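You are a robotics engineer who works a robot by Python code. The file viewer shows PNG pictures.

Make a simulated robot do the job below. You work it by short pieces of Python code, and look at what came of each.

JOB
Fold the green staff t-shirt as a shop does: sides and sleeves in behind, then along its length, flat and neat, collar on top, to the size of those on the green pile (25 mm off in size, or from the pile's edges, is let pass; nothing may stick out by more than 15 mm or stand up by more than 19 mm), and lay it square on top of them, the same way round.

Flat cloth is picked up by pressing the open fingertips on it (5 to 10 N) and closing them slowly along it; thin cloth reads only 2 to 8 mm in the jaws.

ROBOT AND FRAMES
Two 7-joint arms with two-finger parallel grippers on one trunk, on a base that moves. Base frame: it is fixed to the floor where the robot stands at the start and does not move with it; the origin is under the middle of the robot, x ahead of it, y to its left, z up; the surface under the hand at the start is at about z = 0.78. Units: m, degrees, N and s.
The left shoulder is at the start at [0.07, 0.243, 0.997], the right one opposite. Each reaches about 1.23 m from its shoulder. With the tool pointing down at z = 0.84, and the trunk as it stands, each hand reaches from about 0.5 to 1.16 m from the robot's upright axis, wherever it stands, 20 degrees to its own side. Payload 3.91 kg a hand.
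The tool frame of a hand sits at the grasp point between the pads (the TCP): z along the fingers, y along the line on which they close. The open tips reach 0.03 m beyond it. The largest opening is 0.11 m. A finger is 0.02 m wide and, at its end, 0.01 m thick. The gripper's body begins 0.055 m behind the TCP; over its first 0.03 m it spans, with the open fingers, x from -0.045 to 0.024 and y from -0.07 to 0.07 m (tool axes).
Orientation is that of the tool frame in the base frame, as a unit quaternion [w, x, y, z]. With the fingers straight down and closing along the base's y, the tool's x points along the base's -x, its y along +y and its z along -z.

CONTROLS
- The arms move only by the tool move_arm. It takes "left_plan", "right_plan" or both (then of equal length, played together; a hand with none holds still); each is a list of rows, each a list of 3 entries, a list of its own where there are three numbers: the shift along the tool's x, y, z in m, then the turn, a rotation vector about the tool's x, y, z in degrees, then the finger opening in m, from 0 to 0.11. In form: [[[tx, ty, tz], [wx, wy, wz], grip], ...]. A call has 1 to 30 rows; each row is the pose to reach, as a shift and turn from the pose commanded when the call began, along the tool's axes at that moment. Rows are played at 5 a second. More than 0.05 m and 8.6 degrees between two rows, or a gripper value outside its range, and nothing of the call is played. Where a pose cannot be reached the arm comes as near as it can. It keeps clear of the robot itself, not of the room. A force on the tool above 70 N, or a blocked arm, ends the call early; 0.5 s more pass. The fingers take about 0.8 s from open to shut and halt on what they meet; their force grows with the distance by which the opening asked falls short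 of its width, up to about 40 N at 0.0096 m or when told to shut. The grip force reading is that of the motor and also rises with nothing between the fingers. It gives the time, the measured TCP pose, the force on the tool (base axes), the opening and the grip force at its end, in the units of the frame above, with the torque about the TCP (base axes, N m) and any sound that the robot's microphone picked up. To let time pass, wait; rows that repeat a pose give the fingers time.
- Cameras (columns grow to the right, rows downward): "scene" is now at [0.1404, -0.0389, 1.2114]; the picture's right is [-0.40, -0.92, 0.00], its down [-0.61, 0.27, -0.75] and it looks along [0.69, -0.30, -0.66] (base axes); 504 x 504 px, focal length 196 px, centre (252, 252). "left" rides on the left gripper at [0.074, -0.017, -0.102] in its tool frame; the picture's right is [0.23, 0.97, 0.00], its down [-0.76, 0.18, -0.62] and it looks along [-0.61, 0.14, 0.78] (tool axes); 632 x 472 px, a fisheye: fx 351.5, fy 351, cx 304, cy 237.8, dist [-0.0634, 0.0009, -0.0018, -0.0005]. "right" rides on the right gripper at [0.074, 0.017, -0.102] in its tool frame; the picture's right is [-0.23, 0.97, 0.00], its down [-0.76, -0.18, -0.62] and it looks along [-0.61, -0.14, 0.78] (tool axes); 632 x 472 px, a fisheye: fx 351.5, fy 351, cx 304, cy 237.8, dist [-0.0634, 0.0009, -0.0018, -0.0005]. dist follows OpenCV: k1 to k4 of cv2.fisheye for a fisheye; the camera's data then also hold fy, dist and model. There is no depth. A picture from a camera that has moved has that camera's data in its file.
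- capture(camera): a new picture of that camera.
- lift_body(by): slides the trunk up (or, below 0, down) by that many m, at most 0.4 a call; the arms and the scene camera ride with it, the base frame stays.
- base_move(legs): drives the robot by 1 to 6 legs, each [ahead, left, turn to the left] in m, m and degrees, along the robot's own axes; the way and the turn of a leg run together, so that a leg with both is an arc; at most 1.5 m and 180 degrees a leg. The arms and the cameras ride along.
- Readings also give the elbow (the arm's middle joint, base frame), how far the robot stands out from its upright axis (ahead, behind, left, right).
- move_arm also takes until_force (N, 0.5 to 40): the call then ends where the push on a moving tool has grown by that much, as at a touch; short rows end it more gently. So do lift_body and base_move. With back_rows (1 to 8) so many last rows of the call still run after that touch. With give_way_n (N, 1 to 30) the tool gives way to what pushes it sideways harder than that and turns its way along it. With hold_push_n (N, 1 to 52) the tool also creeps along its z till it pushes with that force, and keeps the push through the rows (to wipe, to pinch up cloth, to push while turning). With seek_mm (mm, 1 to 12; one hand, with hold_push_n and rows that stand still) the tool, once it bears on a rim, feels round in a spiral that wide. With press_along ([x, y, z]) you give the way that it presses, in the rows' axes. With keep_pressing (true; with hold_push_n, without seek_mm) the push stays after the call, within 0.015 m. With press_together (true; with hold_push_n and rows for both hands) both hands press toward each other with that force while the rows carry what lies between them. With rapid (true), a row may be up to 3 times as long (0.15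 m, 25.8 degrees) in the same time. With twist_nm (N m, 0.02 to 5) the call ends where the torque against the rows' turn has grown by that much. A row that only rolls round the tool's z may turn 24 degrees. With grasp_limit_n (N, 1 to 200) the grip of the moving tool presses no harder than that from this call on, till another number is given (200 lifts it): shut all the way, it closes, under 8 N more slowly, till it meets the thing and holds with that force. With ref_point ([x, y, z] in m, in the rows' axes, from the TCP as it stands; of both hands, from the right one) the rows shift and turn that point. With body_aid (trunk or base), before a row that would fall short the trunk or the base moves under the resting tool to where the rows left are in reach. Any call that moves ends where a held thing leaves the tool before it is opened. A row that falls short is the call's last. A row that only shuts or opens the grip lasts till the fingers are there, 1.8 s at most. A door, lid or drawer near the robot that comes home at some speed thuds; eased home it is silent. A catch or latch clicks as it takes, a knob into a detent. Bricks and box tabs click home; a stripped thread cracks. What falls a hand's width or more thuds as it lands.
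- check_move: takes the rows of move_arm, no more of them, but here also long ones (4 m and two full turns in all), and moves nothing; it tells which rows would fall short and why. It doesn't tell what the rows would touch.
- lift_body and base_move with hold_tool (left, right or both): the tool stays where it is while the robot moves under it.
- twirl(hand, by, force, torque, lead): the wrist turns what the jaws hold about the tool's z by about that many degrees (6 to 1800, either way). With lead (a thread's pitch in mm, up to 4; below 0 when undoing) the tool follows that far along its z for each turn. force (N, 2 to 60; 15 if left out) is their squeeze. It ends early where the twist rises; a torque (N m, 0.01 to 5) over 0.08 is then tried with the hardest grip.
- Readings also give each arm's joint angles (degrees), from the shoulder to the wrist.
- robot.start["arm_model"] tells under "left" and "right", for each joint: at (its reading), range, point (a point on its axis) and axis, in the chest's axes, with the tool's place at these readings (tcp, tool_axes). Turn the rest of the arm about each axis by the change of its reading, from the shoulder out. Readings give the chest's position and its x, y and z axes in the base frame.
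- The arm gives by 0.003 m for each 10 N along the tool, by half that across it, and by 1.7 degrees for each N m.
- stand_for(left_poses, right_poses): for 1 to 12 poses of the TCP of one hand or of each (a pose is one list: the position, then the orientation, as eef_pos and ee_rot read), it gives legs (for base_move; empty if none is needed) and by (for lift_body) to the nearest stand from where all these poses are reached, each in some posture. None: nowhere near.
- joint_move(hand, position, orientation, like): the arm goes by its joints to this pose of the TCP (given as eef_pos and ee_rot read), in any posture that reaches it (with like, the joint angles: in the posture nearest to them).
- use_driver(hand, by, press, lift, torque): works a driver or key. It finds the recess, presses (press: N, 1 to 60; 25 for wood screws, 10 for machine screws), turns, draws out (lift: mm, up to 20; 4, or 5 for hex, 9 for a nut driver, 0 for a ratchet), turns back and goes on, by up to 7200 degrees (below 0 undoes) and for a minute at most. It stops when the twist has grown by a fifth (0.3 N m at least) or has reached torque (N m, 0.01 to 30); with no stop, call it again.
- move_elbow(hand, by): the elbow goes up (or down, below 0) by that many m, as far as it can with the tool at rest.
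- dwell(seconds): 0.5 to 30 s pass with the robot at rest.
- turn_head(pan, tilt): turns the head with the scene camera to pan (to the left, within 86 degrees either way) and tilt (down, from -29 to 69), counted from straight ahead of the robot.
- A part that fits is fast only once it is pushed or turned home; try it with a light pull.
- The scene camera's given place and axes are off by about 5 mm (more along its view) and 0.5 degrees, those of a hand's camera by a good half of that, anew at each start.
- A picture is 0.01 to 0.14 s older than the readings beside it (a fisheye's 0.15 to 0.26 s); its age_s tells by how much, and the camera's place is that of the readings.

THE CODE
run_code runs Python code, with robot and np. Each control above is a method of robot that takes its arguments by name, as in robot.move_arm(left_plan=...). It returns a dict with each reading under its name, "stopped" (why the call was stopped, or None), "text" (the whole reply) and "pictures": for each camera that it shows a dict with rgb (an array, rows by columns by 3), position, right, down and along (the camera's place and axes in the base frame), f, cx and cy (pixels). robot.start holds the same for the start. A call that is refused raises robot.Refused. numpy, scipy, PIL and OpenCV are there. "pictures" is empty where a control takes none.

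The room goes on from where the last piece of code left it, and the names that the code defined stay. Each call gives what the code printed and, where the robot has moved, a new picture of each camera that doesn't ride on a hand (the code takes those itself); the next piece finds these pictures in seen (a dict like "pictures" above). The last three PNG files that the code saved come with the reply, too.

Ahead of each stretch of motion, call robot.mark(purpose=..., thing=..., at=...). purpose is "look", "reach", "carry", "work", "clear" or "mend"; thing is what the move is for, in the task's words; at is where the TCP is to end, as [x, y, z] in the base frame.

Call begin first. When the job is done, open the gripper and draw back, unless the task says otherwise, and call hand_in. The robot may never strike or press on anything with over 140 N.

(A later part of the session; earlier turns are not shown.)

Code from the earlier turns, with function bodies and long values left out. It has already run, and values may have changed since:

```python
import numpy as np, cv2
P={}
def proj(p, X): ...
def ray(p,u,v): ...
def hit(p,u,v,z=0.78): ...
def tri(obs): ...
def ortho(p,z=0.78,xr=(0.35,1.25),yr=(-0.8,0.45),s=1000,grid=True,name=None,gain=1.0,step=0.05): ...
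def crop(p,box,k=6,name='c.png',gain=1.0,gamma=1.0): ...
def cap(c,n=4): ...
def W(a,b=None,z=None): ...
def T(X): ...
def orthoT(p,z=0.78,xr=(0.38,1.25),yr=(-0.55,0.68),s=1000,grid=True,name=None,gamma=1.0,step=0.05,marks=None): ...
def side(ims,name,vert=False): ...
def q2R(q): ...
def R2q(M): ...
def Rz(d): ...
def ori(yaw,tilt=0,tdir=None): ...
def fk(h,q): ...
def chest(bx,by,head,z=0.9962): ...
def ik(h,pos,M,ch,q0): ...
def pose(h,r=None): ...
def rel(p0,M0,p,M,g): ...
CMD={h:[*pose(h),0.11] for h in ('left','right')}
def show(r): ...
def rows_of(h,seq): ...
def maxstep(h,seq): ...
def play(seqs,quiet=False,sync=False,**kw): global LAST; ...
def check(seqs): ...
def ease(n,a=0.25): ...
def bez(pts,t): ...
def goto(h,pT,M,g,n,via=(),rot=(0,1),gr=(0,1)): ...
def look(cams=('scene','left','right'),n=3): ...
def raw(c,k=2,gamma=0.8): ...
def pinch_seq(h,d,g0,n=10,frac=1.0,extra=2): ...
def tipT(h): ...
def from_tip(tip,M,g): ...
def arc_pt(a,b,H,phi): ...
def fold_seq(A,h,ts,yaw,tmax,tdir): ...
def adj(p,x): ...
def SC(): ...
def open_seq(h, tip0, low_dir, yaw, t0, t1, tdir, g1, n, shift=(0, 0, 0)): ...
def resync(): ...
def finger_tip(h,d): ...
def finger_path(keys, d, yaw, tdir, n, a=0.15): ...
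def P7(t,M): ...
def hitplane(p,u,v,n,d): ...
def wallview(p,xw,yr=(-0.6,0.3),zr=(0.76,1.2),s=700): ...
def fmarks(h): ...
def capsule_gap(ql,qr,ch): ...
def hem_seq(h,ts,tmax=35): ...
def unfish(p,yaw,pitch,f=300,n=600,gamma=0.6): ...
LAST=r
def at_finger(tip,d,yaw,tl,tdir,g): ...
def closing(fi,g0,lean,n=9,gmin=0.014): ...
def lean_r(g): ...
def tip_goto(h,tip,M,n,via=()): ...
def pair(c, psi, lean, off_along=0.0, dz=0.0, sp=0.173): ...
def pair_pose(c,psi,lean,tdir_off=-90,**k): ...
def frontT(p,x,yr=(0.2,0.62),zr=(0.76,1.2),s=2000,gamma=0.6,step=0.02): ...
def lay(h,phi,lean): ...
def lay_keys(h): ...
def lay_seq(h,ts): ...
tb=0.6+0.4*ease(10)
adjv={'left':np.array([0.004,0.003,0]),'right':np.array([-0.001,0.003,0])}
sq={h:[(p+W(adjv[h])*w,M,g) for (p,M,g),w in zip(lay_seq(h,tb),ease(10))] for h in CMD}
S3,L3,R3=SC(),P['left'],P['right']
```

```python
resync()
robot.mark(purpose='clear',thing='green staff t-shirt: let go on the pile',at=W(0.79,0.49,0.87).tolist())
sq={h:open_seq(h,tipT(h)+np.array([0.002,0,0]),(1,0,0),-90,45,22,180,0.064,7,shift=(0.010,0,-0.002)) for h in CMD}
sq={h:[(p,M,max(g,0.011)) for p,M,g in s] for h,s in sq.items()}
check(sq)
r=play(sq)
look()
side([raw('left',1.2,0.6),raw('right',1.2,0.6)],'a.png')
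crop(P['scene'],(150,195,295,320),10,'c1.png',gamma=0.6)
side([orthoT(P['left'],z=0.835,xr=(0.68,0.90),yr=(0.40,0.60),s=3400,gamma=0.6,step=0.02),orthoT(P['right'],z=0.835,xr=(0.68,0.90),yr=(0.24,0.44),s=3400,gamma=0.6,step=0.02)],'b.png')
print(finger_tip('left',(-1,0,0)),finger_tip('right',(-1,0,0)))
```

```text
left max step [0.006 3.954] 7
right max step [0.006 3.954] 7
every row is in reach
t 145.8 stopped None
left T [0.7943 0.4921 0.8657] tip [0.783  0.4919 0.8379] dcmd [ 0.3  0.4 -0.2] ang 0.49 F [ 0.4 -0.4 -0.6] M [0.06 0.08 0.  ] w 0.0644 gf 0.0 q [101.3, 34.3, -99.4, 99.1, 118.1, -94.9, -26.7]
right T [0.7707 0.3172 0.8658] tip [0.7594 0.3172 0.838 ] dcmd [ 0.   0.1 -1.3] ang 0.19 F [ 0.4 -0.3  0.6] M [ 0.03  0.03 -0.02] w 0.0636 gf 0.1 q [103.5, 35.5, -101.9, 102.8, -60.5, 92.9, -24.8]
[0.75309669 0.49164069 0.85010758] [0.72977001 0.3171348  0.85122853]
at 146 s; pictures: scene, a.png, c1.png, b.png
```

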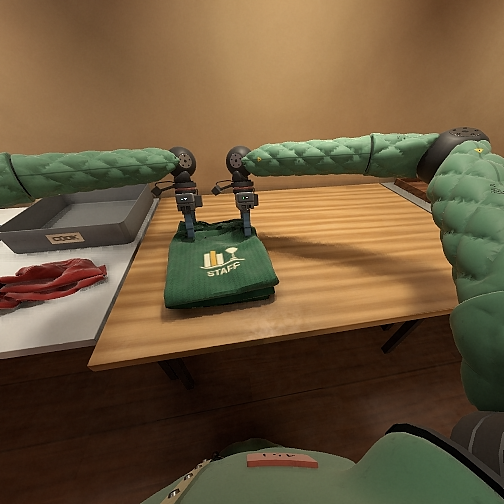

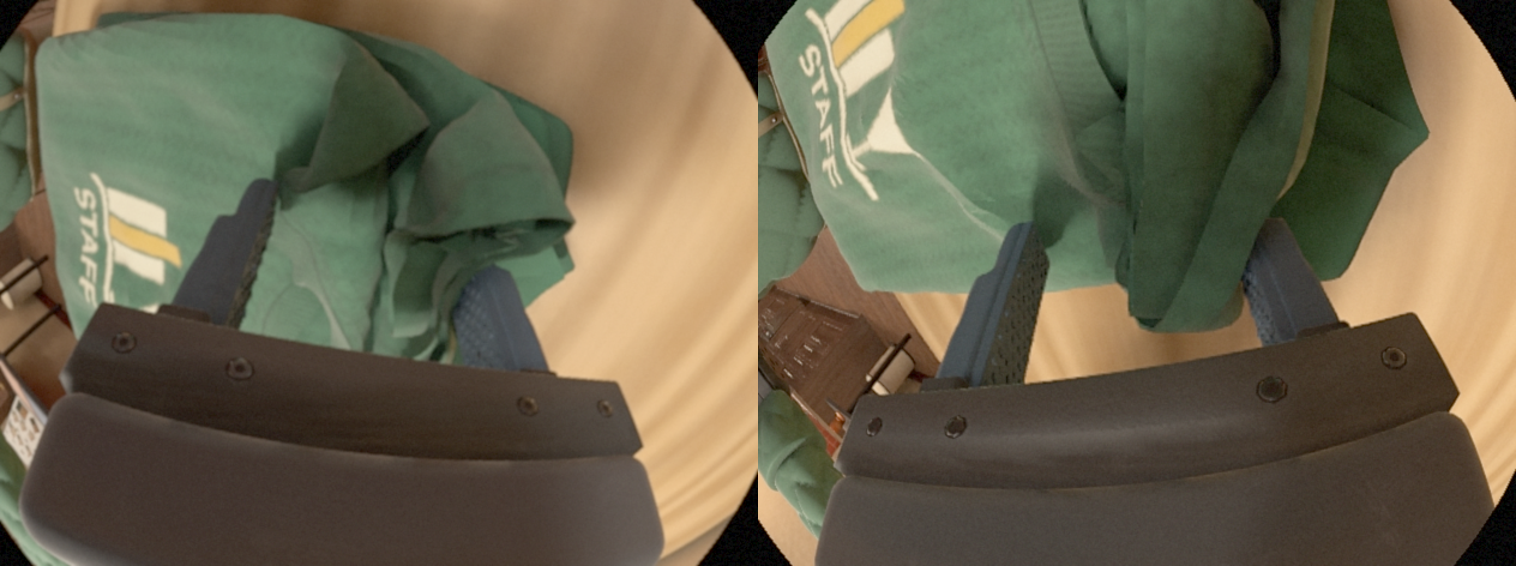

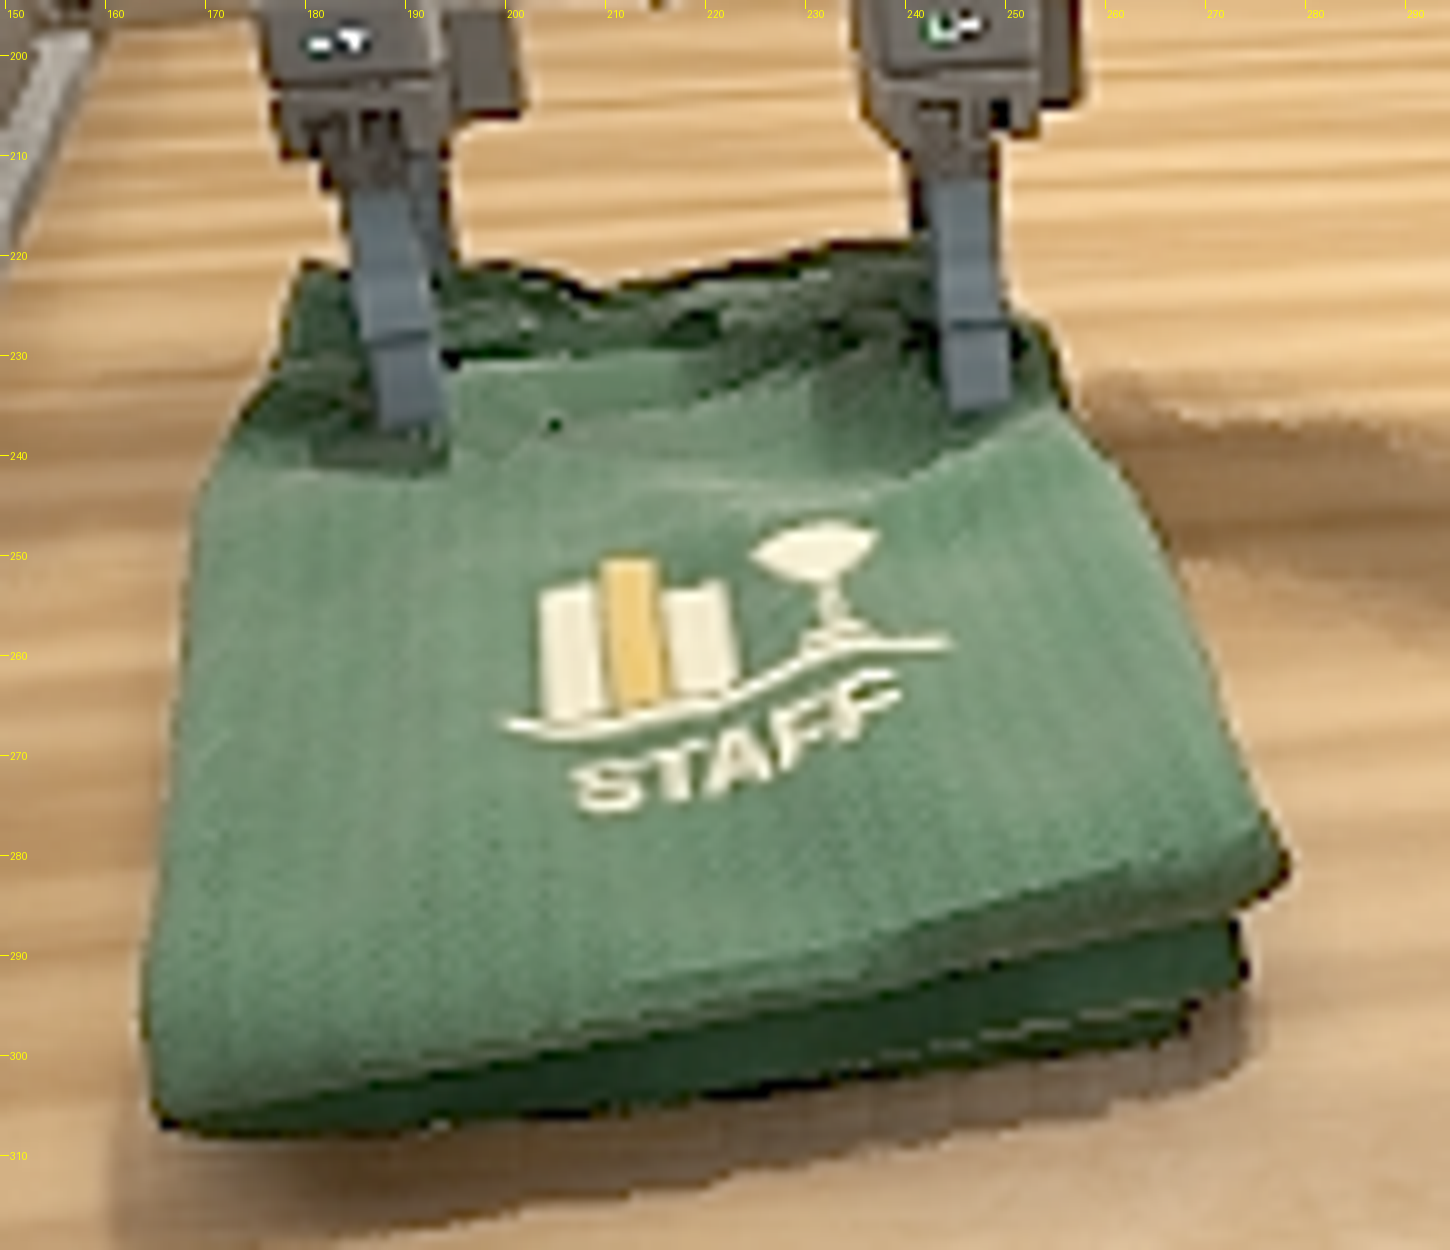

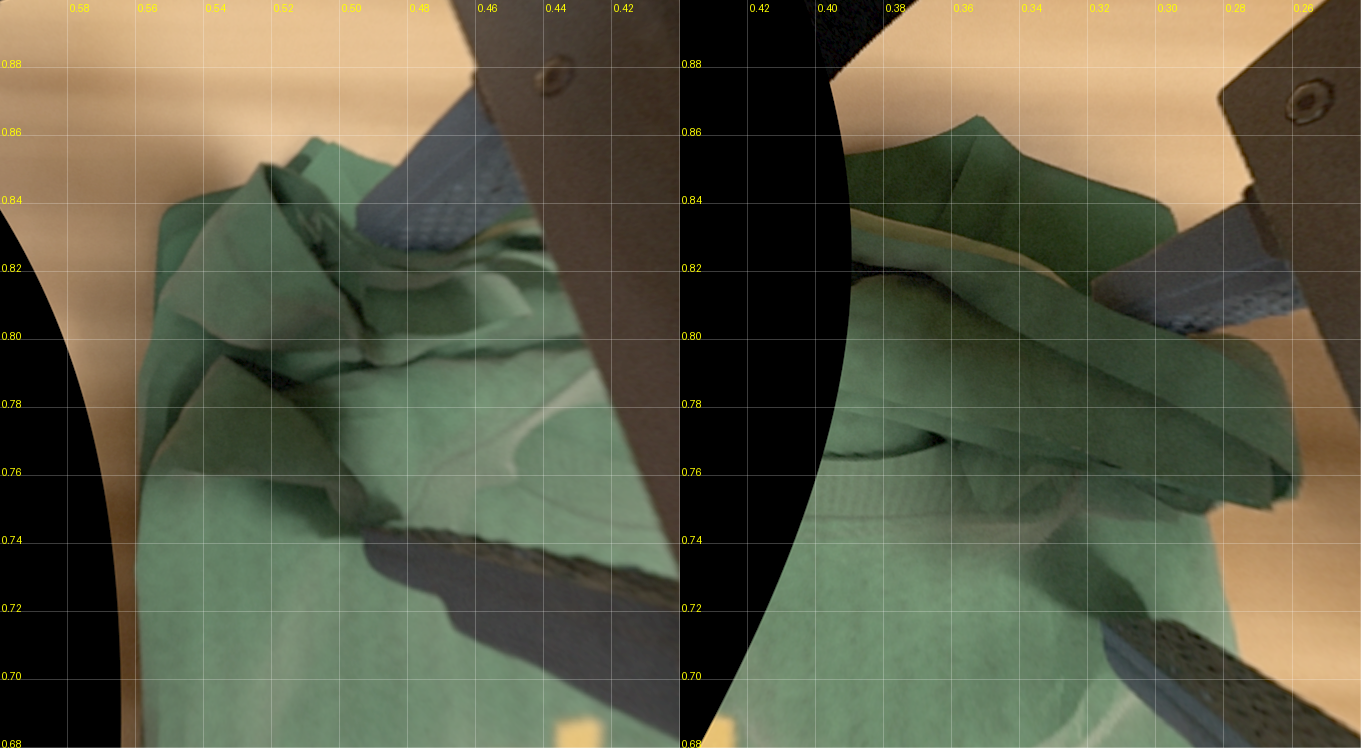

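```python
fl,fr=finger_tip('left',(-1,0,0)),finger_tip('right',(-1,0,0))
sq={'left':finger_path([(0,*fl,22,.064),(0.17,0.738,0.496,0.848,2,.088),(0.33,0.730,0.499,0.834,-16,.104),(0.55,0.785,0.499,0.8315,-20,.104),(0.75,0.835,0.498,0.830,-20,.104),(0.88,0.868,0.497,0.829,-18,.104),(1,0.885,0.497,0.865,-10,.104)],(-1,0,0),-90,180,28,a=0.1),
    'right':finger_path([(0,*fr,22,.064),(0.17,0.720,0.321,0.850,2,.088),(0.33,0.714,0.324,0.8355,-16,.104),(0.55,0.770,0.324,0.8315,-20,.104),(0.75,0.823,0.324,0.830,-20,.104),(0.88,0.858,0.324,0.829,-18,.104),(1,0.875,0.324,0.865,-10,.104)],(-1,0,0),-90,180,28,a=0.1)}
check(sq)
robot.mark(purpose='work',thing='green staff t-shirt: brush collar and shoulders flat',at=sq['left'][-1][0].tolist())
r=play(sq)
look()
side([raw('left',1.2,0.6),raw('right',1.2,0.6)],'a.png')
crop(P['scene'],(150,195,295,320),10,'c1.png',gamma=0.6)
side([orthoT(P['left'],z=0.828,xr=(0.68,0.92),yr=(0.36,0.60),s=3200,gamma=0.6,step=0.02),orthoT(P['right'],z=0.828,xr=(0.68,0.92),yr=(0.22,0.46),s=3200,gamma=0.6,step=0.02)],'b.png')
```

```text
left max step [0.013 5.273] 28
right max step [0.013 5.273] 28
every row is in reach
t 151.8 stopped None
left T [0.9314 0.4974 0.9034] tip [0.9365 0.4974 0.8738] dcmd [ 0.4  0.4 -0.2] ang 0.22 F [-0.2  0.3  0.1] M [-0.02 -0.01  0.  ] w 0.1032 gf 0.0 q [104.9, 32.5, -99.9, 93.6, 93.3, -82.2, -29.7]
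right T [0.9207 0.3244 0.9022] tip [0.9259 0.3245 0.8727] dcmd [-0.3  0.4 -1.4] ang 0.1 F [-0.3 -0.1  0. ] M [-0.02 -0.01 -0.01] w 0.1036 gf 0.1 q [107.3, 32.2, -103.1, 95.3, -85.2, 80.0, -27.8]
at 152 s; pictures: scene, a.png, c1.png, b.png
```

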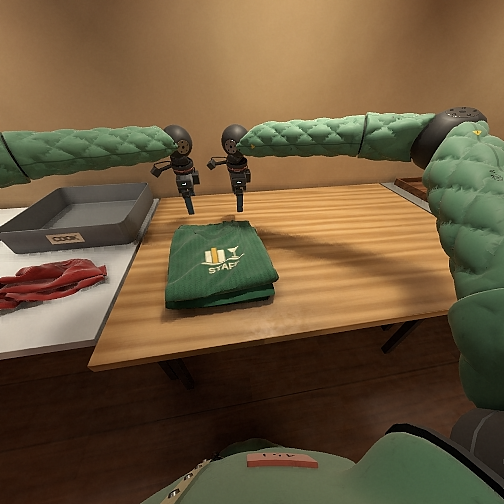

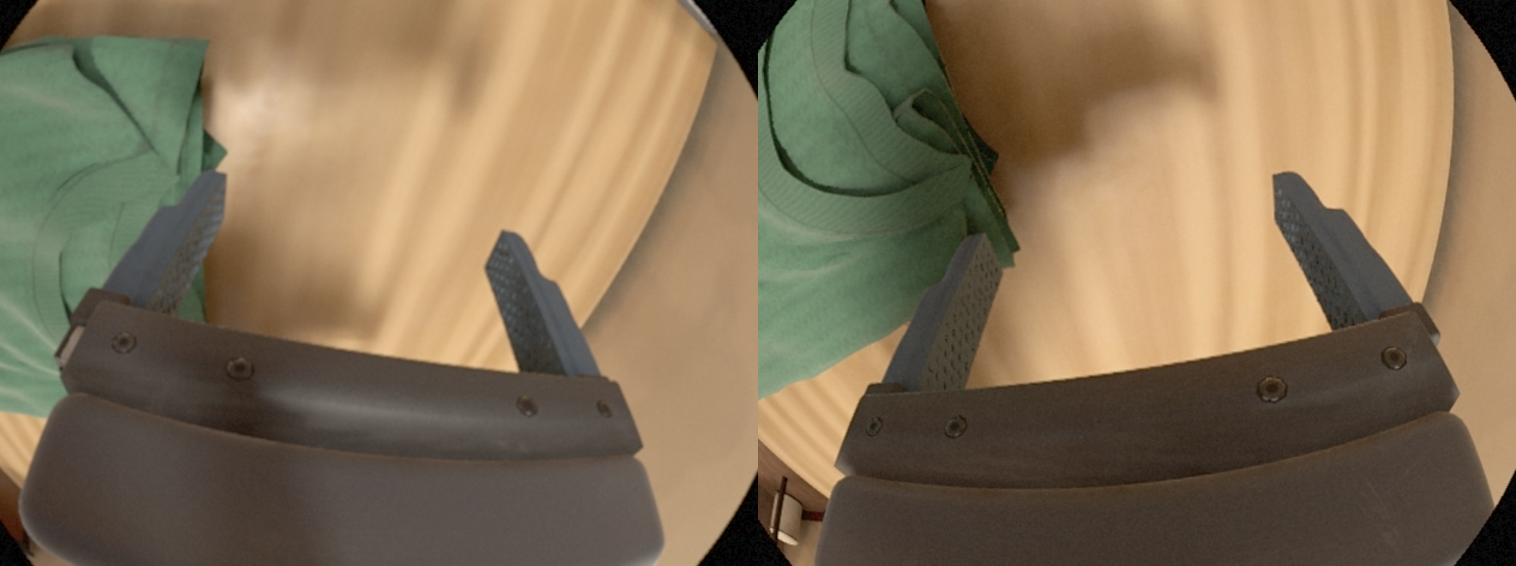

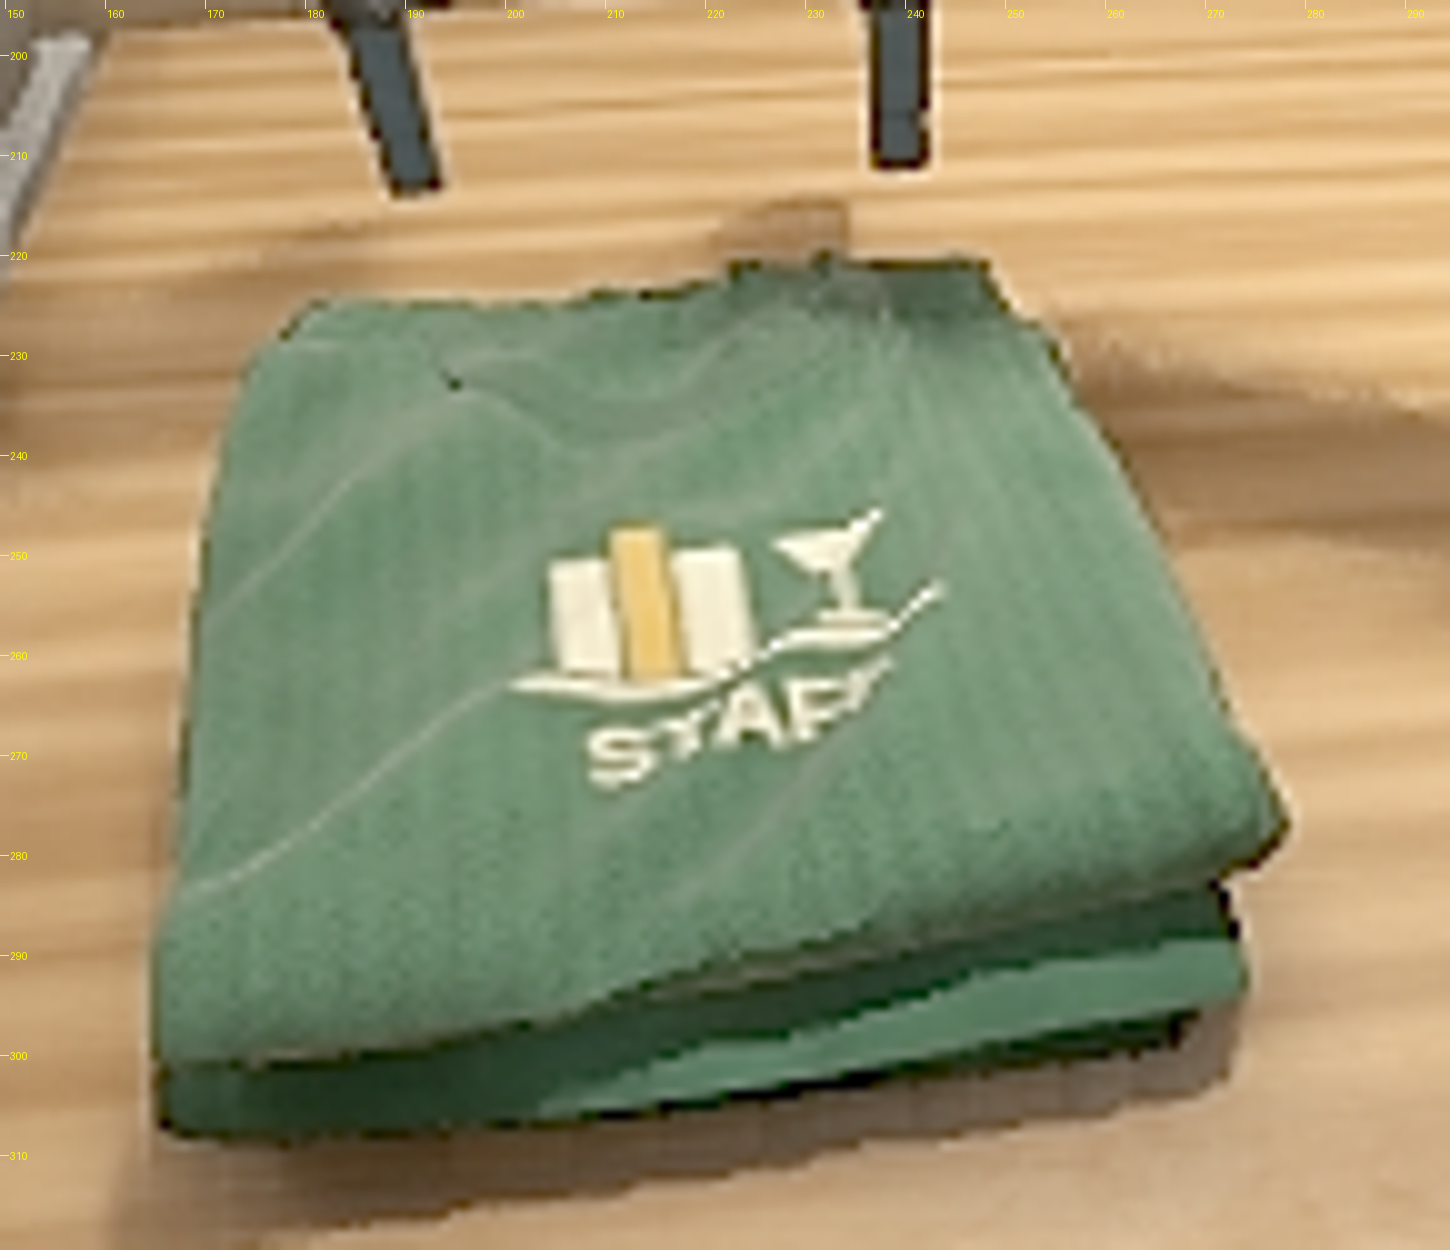

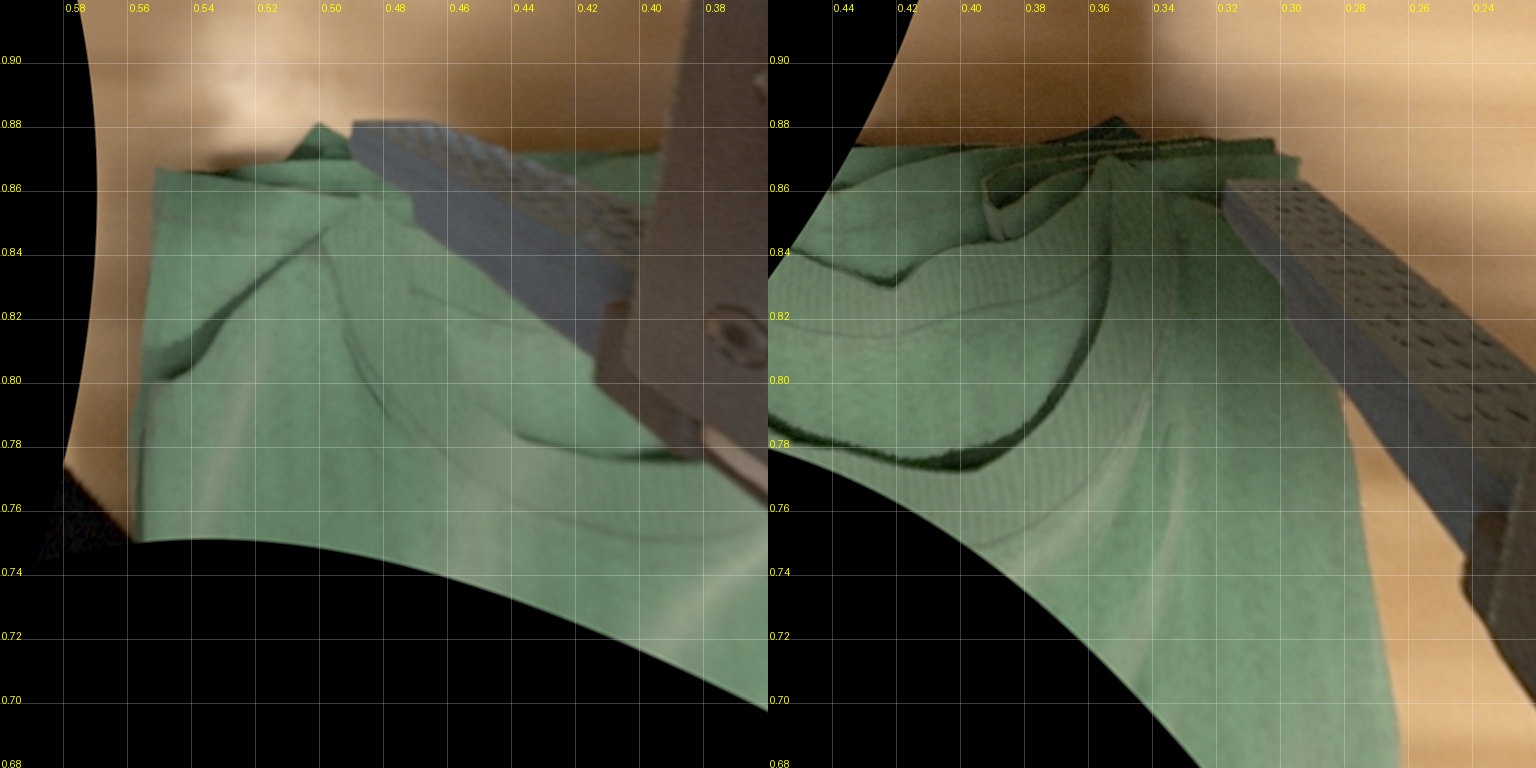

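```python
look(n=6)
pile=[(0.52,0.277),(0.52,0.555),(0.838,0.555),(0.872,0.492),(0.872,0.342),(0.838,0.277)]
side([orthoT(SC(),z=zz,xr=(0.47,0.92),yr=(0.22,0.62),s=2000,gamma=0.6,step=0.02,marks=pile) for zz in (0.822,0.84)],'a.png')
crop(P['left'],(0,0,260,360),4,'b.png',gamma=0.6)
crop(P['right'],(0,0,260,360),4,'c.png',gamma=0.6)
print(T(P['left']['position']),T(P['right']['position']))
```

```text
[0.89737231 0.57259264 1.0027    ] [0.92021485 0.3984541  1.0061    ]
at 152 s; pictures: a.png, b.png, c.png
```

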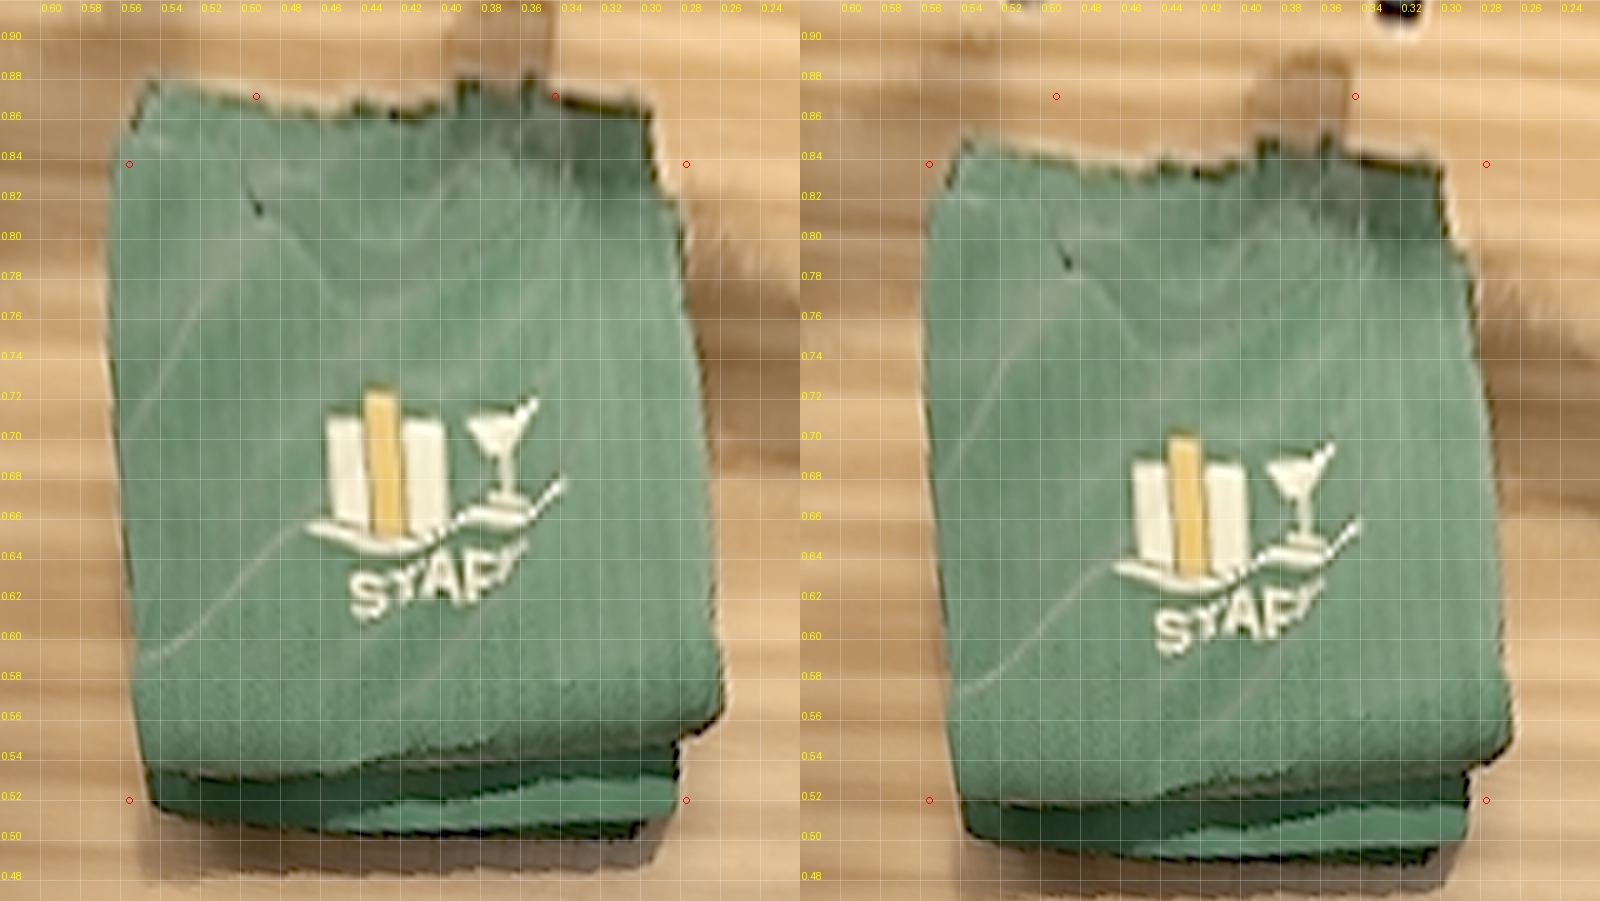

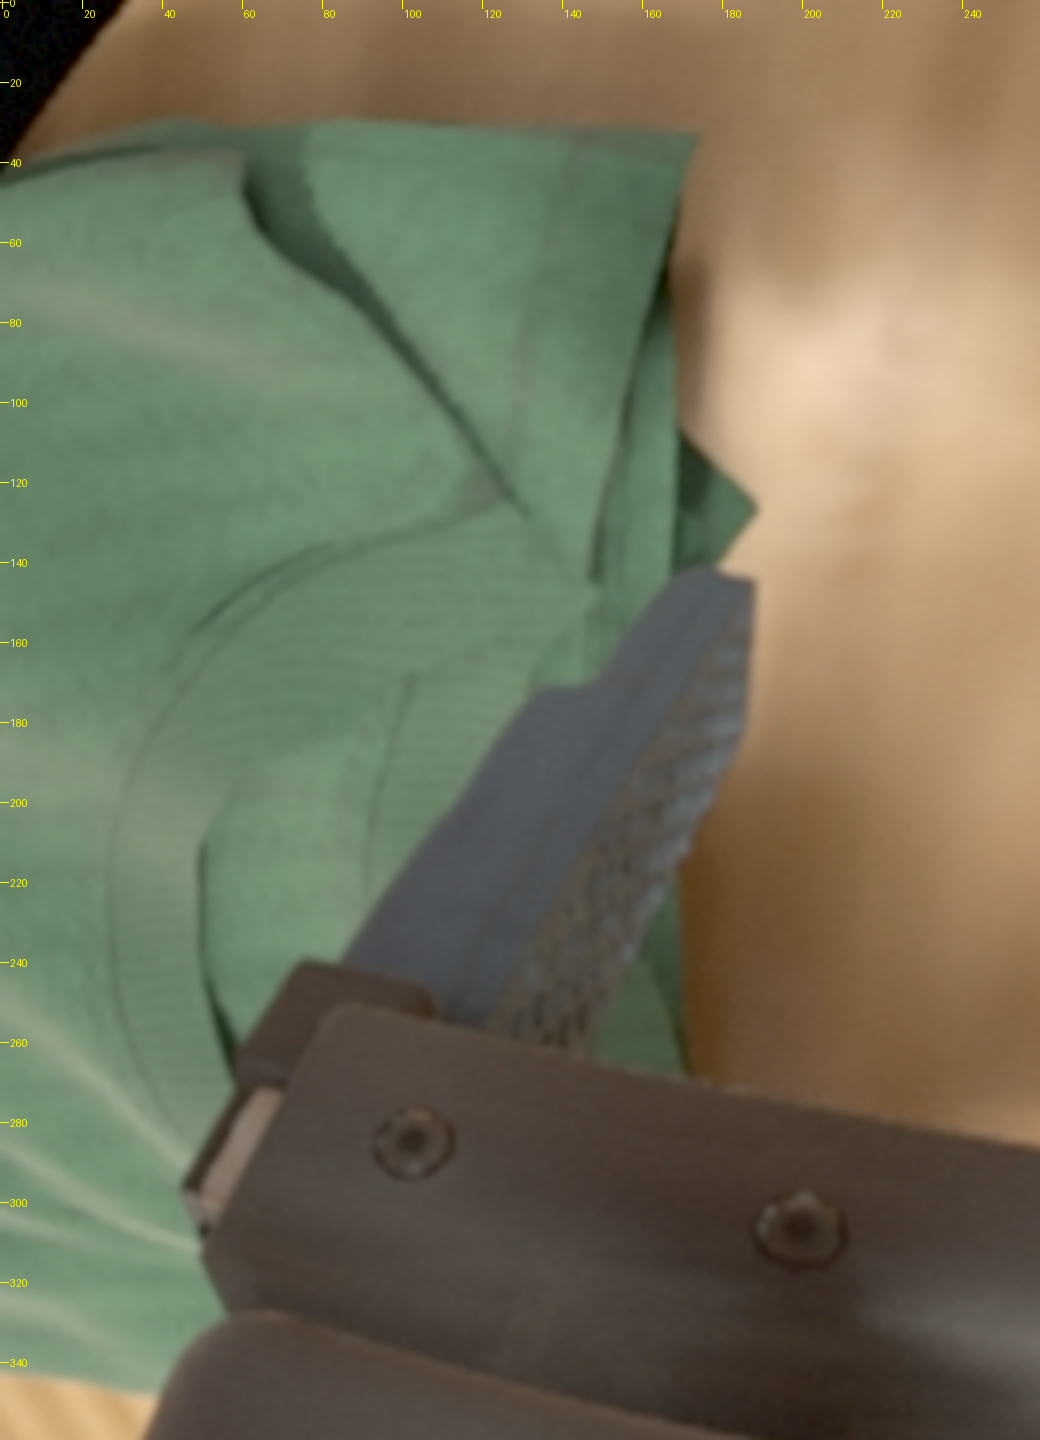

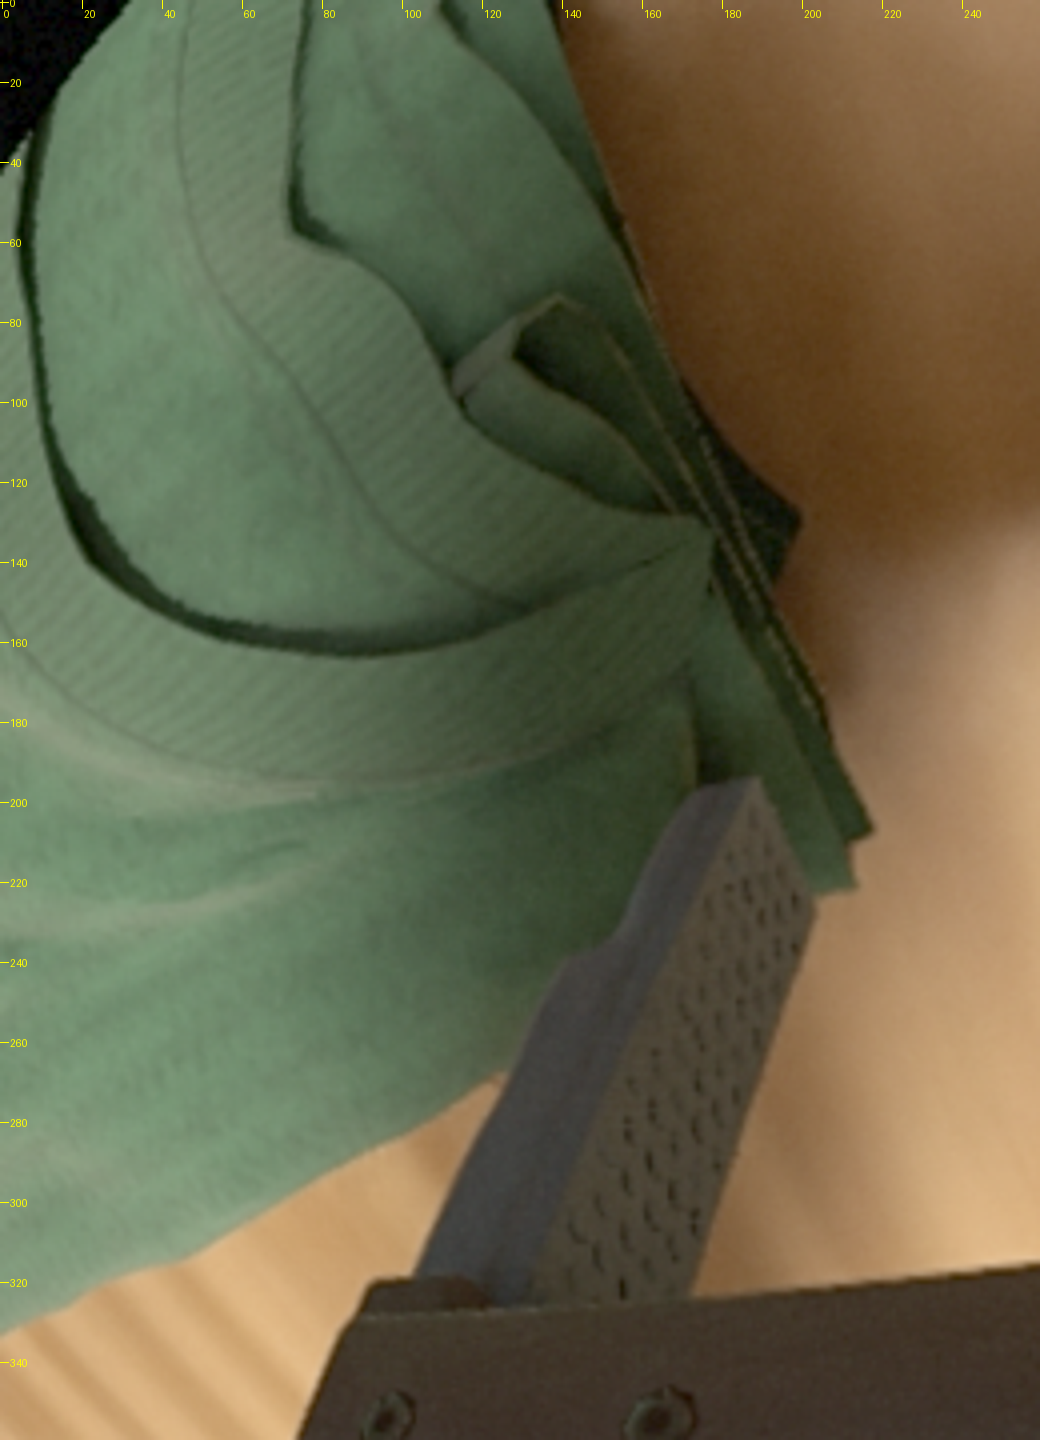

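```python
resync()
REF=dict(P)
sq={'left':goto('left',(0.570,0.518,0.915),ori(-90),0.02,15,via=[(0.85,0.50,0.96),(0.62,0.515,0.96)]),
    'right':goto('right',(0.585,0.305,0.915),ori(-90),0.02,15,via=[(0.85,0.32,0.96),(0.63,0.307,0.96)])}
check(sq)
robot.mark(purpose='mend',thing='green staff t-shirt: square it on the pile by its fold',at=W(0.57,0.518,0.857).tolist())
r=play(sq)
look()
side([raw('left',1.2,0.6),raw('right',1.2,0.6)],'a.png')
side([orthoT(P['left'],z=0.832,xr=(0.48,0.80),yr=(0.36,0.62),s=2800,gamma=0.6,step=0.02,marks=fmarks('left')),orthoT(P['right'],z=0.832,xr=(0.48,0.80),yr=(0.2,0.46),s=2800,gamma=0.6,step=0.02,marks=fmarks('right'))],'b.png')
print(T(P['left']['position']),T(P['right']['position']))
```

```text
left max step [0.036 0.796] 15
right max step [0.034 0.815] 15
every row is in reach
t 155.1 stopped None
left T [0.5701 0.5183 0.9136] tip [0.5703 0.5183 0.8836] dcmd [ 0.1  0.3 -1.4] ang 0.41 F [-0.2 -0.3  0. ] M [ 0.06 -0.02  0.02] w 0.0215 gf 0.1 q [111.9, 46.5, -97.4, 137.1, 105.6, -85.0, -1.4]
right T [0.5853 0.3041 0.916 ] tip [0.5853 0.304  0.886 ] dcmd [ 0.3 -0.9  1. ] ang 0.28 F [0.  0.  0.1] M [-0.    0.02 -0.01] w 0.0215 gf 0.0 q [114.4, 44.6, -100.4, 134.9, -73.4, 83.1, -2.1]
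[0.55266028 0.59341852 1.0173    ] [0.6029363  0.37851377 1.018     ]
at 155 s; pictures: scene, a.png, b.png
```

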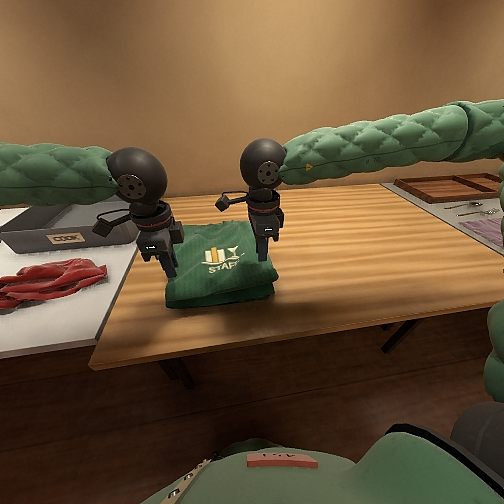

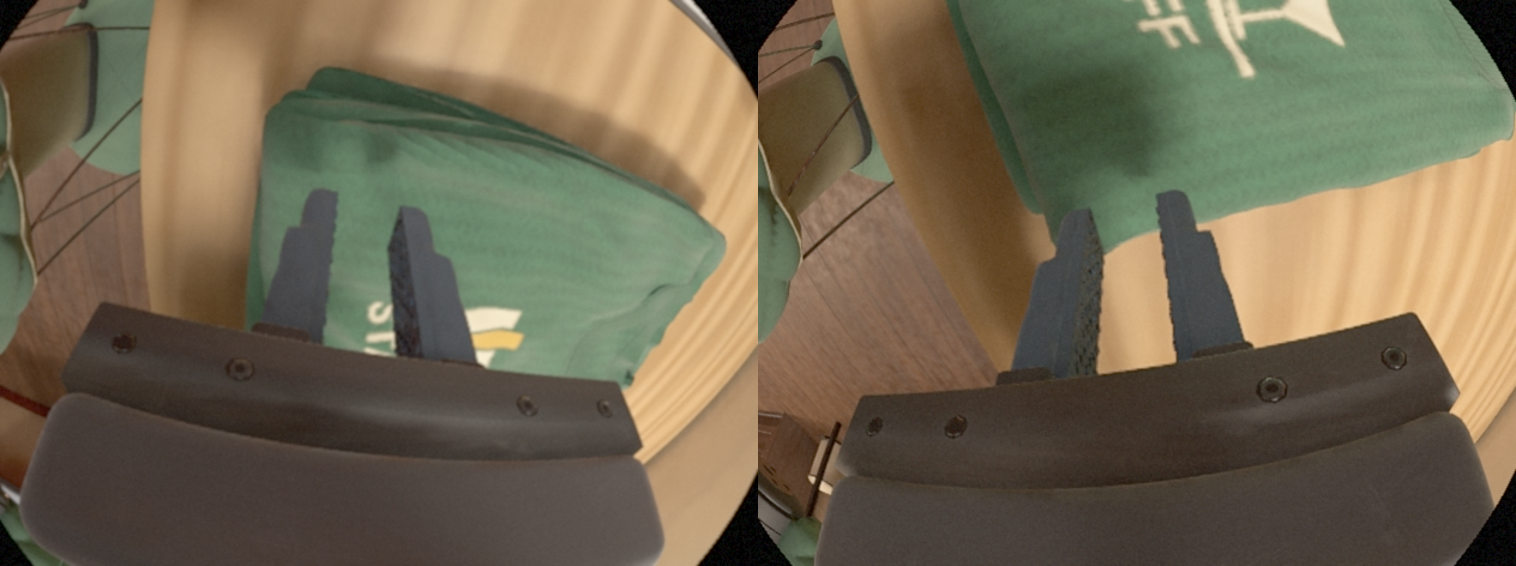

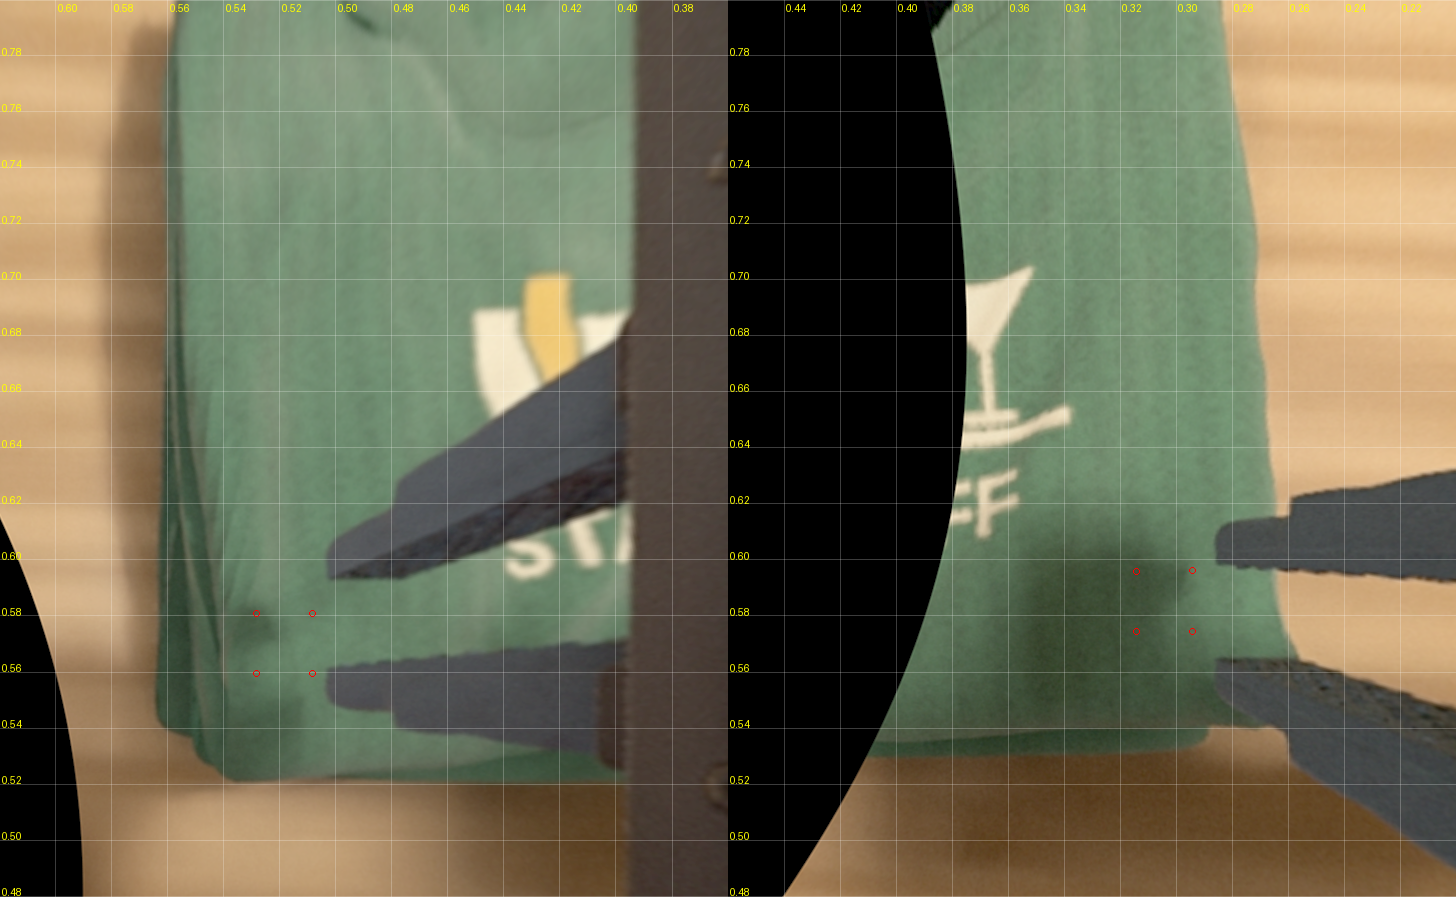

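```python
import inspect
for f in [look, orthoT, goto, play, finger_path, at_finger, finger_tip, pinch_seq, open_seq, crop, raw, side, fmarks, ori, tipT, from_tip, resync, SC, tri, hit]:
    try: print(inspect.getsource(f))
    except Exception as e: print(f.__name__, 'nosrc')
look()
a=raw('scene',2,0.8)
print(type(a))
```

```text
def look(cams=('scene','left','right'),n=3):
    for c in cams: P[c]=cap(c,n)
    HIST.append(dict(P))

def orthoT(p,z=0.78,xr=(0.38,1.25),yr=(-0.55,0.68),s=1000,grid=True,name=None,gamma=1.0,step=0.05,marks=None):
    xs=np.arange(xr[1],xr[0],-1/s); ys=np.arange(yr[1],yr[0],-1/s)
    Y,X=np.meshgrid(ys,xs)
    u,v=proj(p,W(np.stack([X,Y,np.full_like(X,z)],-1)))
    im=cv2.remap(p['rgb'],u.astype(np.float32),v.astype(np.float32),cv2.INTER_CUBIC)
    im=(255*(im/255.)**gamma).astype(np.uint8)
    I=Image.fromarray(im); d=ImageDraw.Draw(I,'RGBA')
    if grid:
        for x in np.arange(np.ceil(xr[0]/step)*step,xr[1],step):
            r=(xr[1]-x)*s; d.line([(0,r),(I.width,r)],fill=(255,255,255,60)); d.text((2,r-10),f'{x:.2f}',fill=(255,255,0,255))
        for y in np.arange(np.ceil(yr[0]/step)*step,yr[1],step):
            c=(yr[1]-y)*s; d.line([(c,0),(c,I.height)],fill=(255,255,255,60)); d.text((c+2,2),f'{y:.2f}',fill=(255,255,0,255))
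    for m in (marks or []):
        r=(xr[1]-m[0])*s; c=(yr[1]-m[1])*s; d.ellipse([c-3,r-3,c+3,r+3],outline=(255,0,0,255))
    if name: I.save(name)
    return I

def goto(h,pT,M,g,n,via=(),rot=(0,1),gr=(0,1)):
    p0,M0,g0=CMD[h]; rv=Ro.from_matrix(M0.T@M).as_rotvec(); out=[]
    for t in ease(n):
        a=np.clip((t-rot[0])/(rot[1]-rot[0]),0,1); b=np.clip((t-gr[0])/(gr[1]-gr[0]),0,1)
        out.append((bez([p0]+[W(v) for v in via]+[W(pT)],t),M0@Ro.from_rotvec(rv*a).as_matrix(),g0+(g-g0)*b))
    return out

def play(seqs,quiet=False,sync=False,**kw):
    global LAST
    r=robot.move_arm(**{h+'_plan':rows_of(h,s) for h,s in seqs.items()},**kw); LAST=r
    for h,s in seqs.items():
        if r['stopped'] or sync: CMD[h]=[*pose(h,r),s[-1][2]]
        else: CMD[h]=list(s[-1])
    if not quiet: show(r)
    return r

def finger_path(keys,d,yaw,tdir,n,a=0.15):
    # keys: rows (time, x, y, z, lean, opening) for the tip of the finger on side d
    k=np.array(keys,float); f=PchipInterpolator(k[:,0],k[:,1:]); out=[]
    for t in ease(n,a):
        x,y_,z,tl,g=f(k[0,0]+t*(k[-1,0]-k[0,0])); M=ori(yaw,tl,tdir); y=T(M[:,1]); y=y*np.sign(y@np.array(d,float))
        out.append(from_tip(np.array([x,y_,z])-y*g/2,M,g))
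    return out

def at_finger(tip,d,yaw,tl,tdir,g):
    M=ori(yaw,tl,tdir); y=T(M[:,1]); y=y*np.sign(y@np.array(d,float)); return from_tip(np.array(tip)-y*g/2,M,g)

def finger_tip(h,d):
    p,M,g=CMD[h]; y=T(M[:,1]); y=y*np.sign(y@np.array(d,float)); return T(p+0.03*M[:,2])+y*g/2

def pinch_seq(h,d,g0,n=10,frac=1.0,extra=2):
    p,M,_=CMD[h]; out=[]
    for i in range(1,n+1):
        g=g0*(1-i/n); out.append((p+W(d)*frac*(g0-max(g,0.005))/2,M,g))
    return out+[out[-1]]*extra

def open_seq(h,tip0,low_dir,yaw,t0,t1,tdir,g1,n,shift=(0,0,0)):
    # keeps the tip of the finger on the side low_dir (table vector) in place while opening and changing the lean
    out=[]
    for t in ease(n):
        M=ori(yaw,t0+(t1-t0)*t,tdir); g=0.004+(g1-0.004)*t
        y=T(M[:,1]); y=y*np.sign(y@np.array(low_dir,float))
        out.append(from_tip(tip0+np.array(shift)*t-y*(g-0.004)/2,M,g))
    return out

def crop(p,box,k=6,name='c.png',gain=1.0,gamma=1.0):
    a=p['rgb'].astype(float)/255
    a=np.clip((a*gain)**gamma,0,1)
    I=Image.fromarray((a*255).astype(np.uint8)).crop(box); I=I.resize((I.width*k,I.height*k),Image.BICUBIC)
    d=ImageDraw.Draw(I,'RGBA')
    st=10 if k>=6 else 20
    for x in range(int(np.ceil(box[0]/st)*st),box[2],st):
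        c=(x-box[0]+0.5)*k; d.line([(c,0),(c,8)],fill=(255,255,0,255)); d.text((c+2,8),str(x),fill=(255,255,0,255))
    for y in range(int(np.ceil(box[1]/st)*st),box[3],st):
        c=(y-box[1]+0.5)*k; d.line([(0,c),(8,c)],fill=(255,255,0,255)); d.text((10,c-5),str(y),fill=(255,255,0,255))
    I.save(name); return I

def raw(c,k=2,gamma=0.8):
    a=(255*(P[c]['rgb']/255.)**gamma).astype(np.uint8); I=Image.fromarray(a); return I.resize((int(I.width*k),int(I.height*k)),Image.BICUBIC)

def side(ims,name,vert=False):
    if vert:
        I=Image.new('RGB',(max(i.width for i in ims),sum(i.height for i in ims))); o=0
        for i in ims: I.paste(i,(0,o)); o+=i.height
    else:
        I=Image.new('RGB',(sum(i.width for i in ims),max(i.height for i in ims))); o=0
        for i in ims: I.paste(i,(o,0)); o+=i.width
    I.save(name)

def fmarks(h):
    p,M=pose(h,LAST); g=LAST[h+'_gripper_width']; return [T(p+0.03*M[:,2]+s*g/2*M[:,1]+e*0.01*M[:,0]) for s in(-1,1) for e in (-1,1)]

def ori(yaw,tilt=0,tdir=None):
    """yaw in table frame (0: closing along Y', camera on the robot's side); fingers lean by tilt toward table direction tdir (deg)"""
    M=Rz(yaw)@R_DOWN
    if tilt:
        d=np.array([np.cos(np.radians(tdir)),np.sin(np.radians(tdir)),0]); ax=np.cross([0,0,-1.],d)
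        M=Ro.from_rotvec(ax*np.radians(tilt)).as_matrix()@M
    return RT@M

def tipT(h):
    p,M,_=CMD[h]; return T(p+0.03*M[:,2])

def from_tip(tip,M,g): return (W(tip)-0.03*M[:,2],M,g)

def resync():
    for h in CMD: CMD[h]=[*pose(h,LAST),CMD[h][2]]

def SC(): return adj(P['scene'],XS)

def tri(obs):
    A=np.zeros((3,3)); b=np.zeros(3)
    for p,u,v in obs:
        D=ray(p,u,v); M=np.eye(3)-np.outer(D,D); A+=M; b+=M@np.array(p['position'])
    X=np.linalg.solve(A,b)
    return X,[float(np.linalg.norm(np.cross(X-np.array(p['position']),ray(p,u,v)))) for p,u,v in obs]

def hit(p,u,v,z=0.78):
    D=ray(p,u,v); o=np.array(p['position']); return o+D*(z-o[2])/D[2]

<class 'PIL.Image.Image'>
at 155 s; pictures: none, as the robot has not moved
```

```python
raw('scene',2,0.8).save('s.png')
side([raw('left',1.3,0.7),raw('right',1.3,0.7)],'h.png')
orthoT(SC(),0.83,(0.45,0.95),(0.18,0.66),s=2000,gamma=0.7,marks=pile,name='o.png')
print(pile)
```

```text
[(0.52, 0.277), (0.52, 0.555), (0.838, 0.555), (0.872, 0.492), (0.872, 0.342), (0.838, 0.277)]
at 155 s; pictures: s.png, h.png, o.png
```

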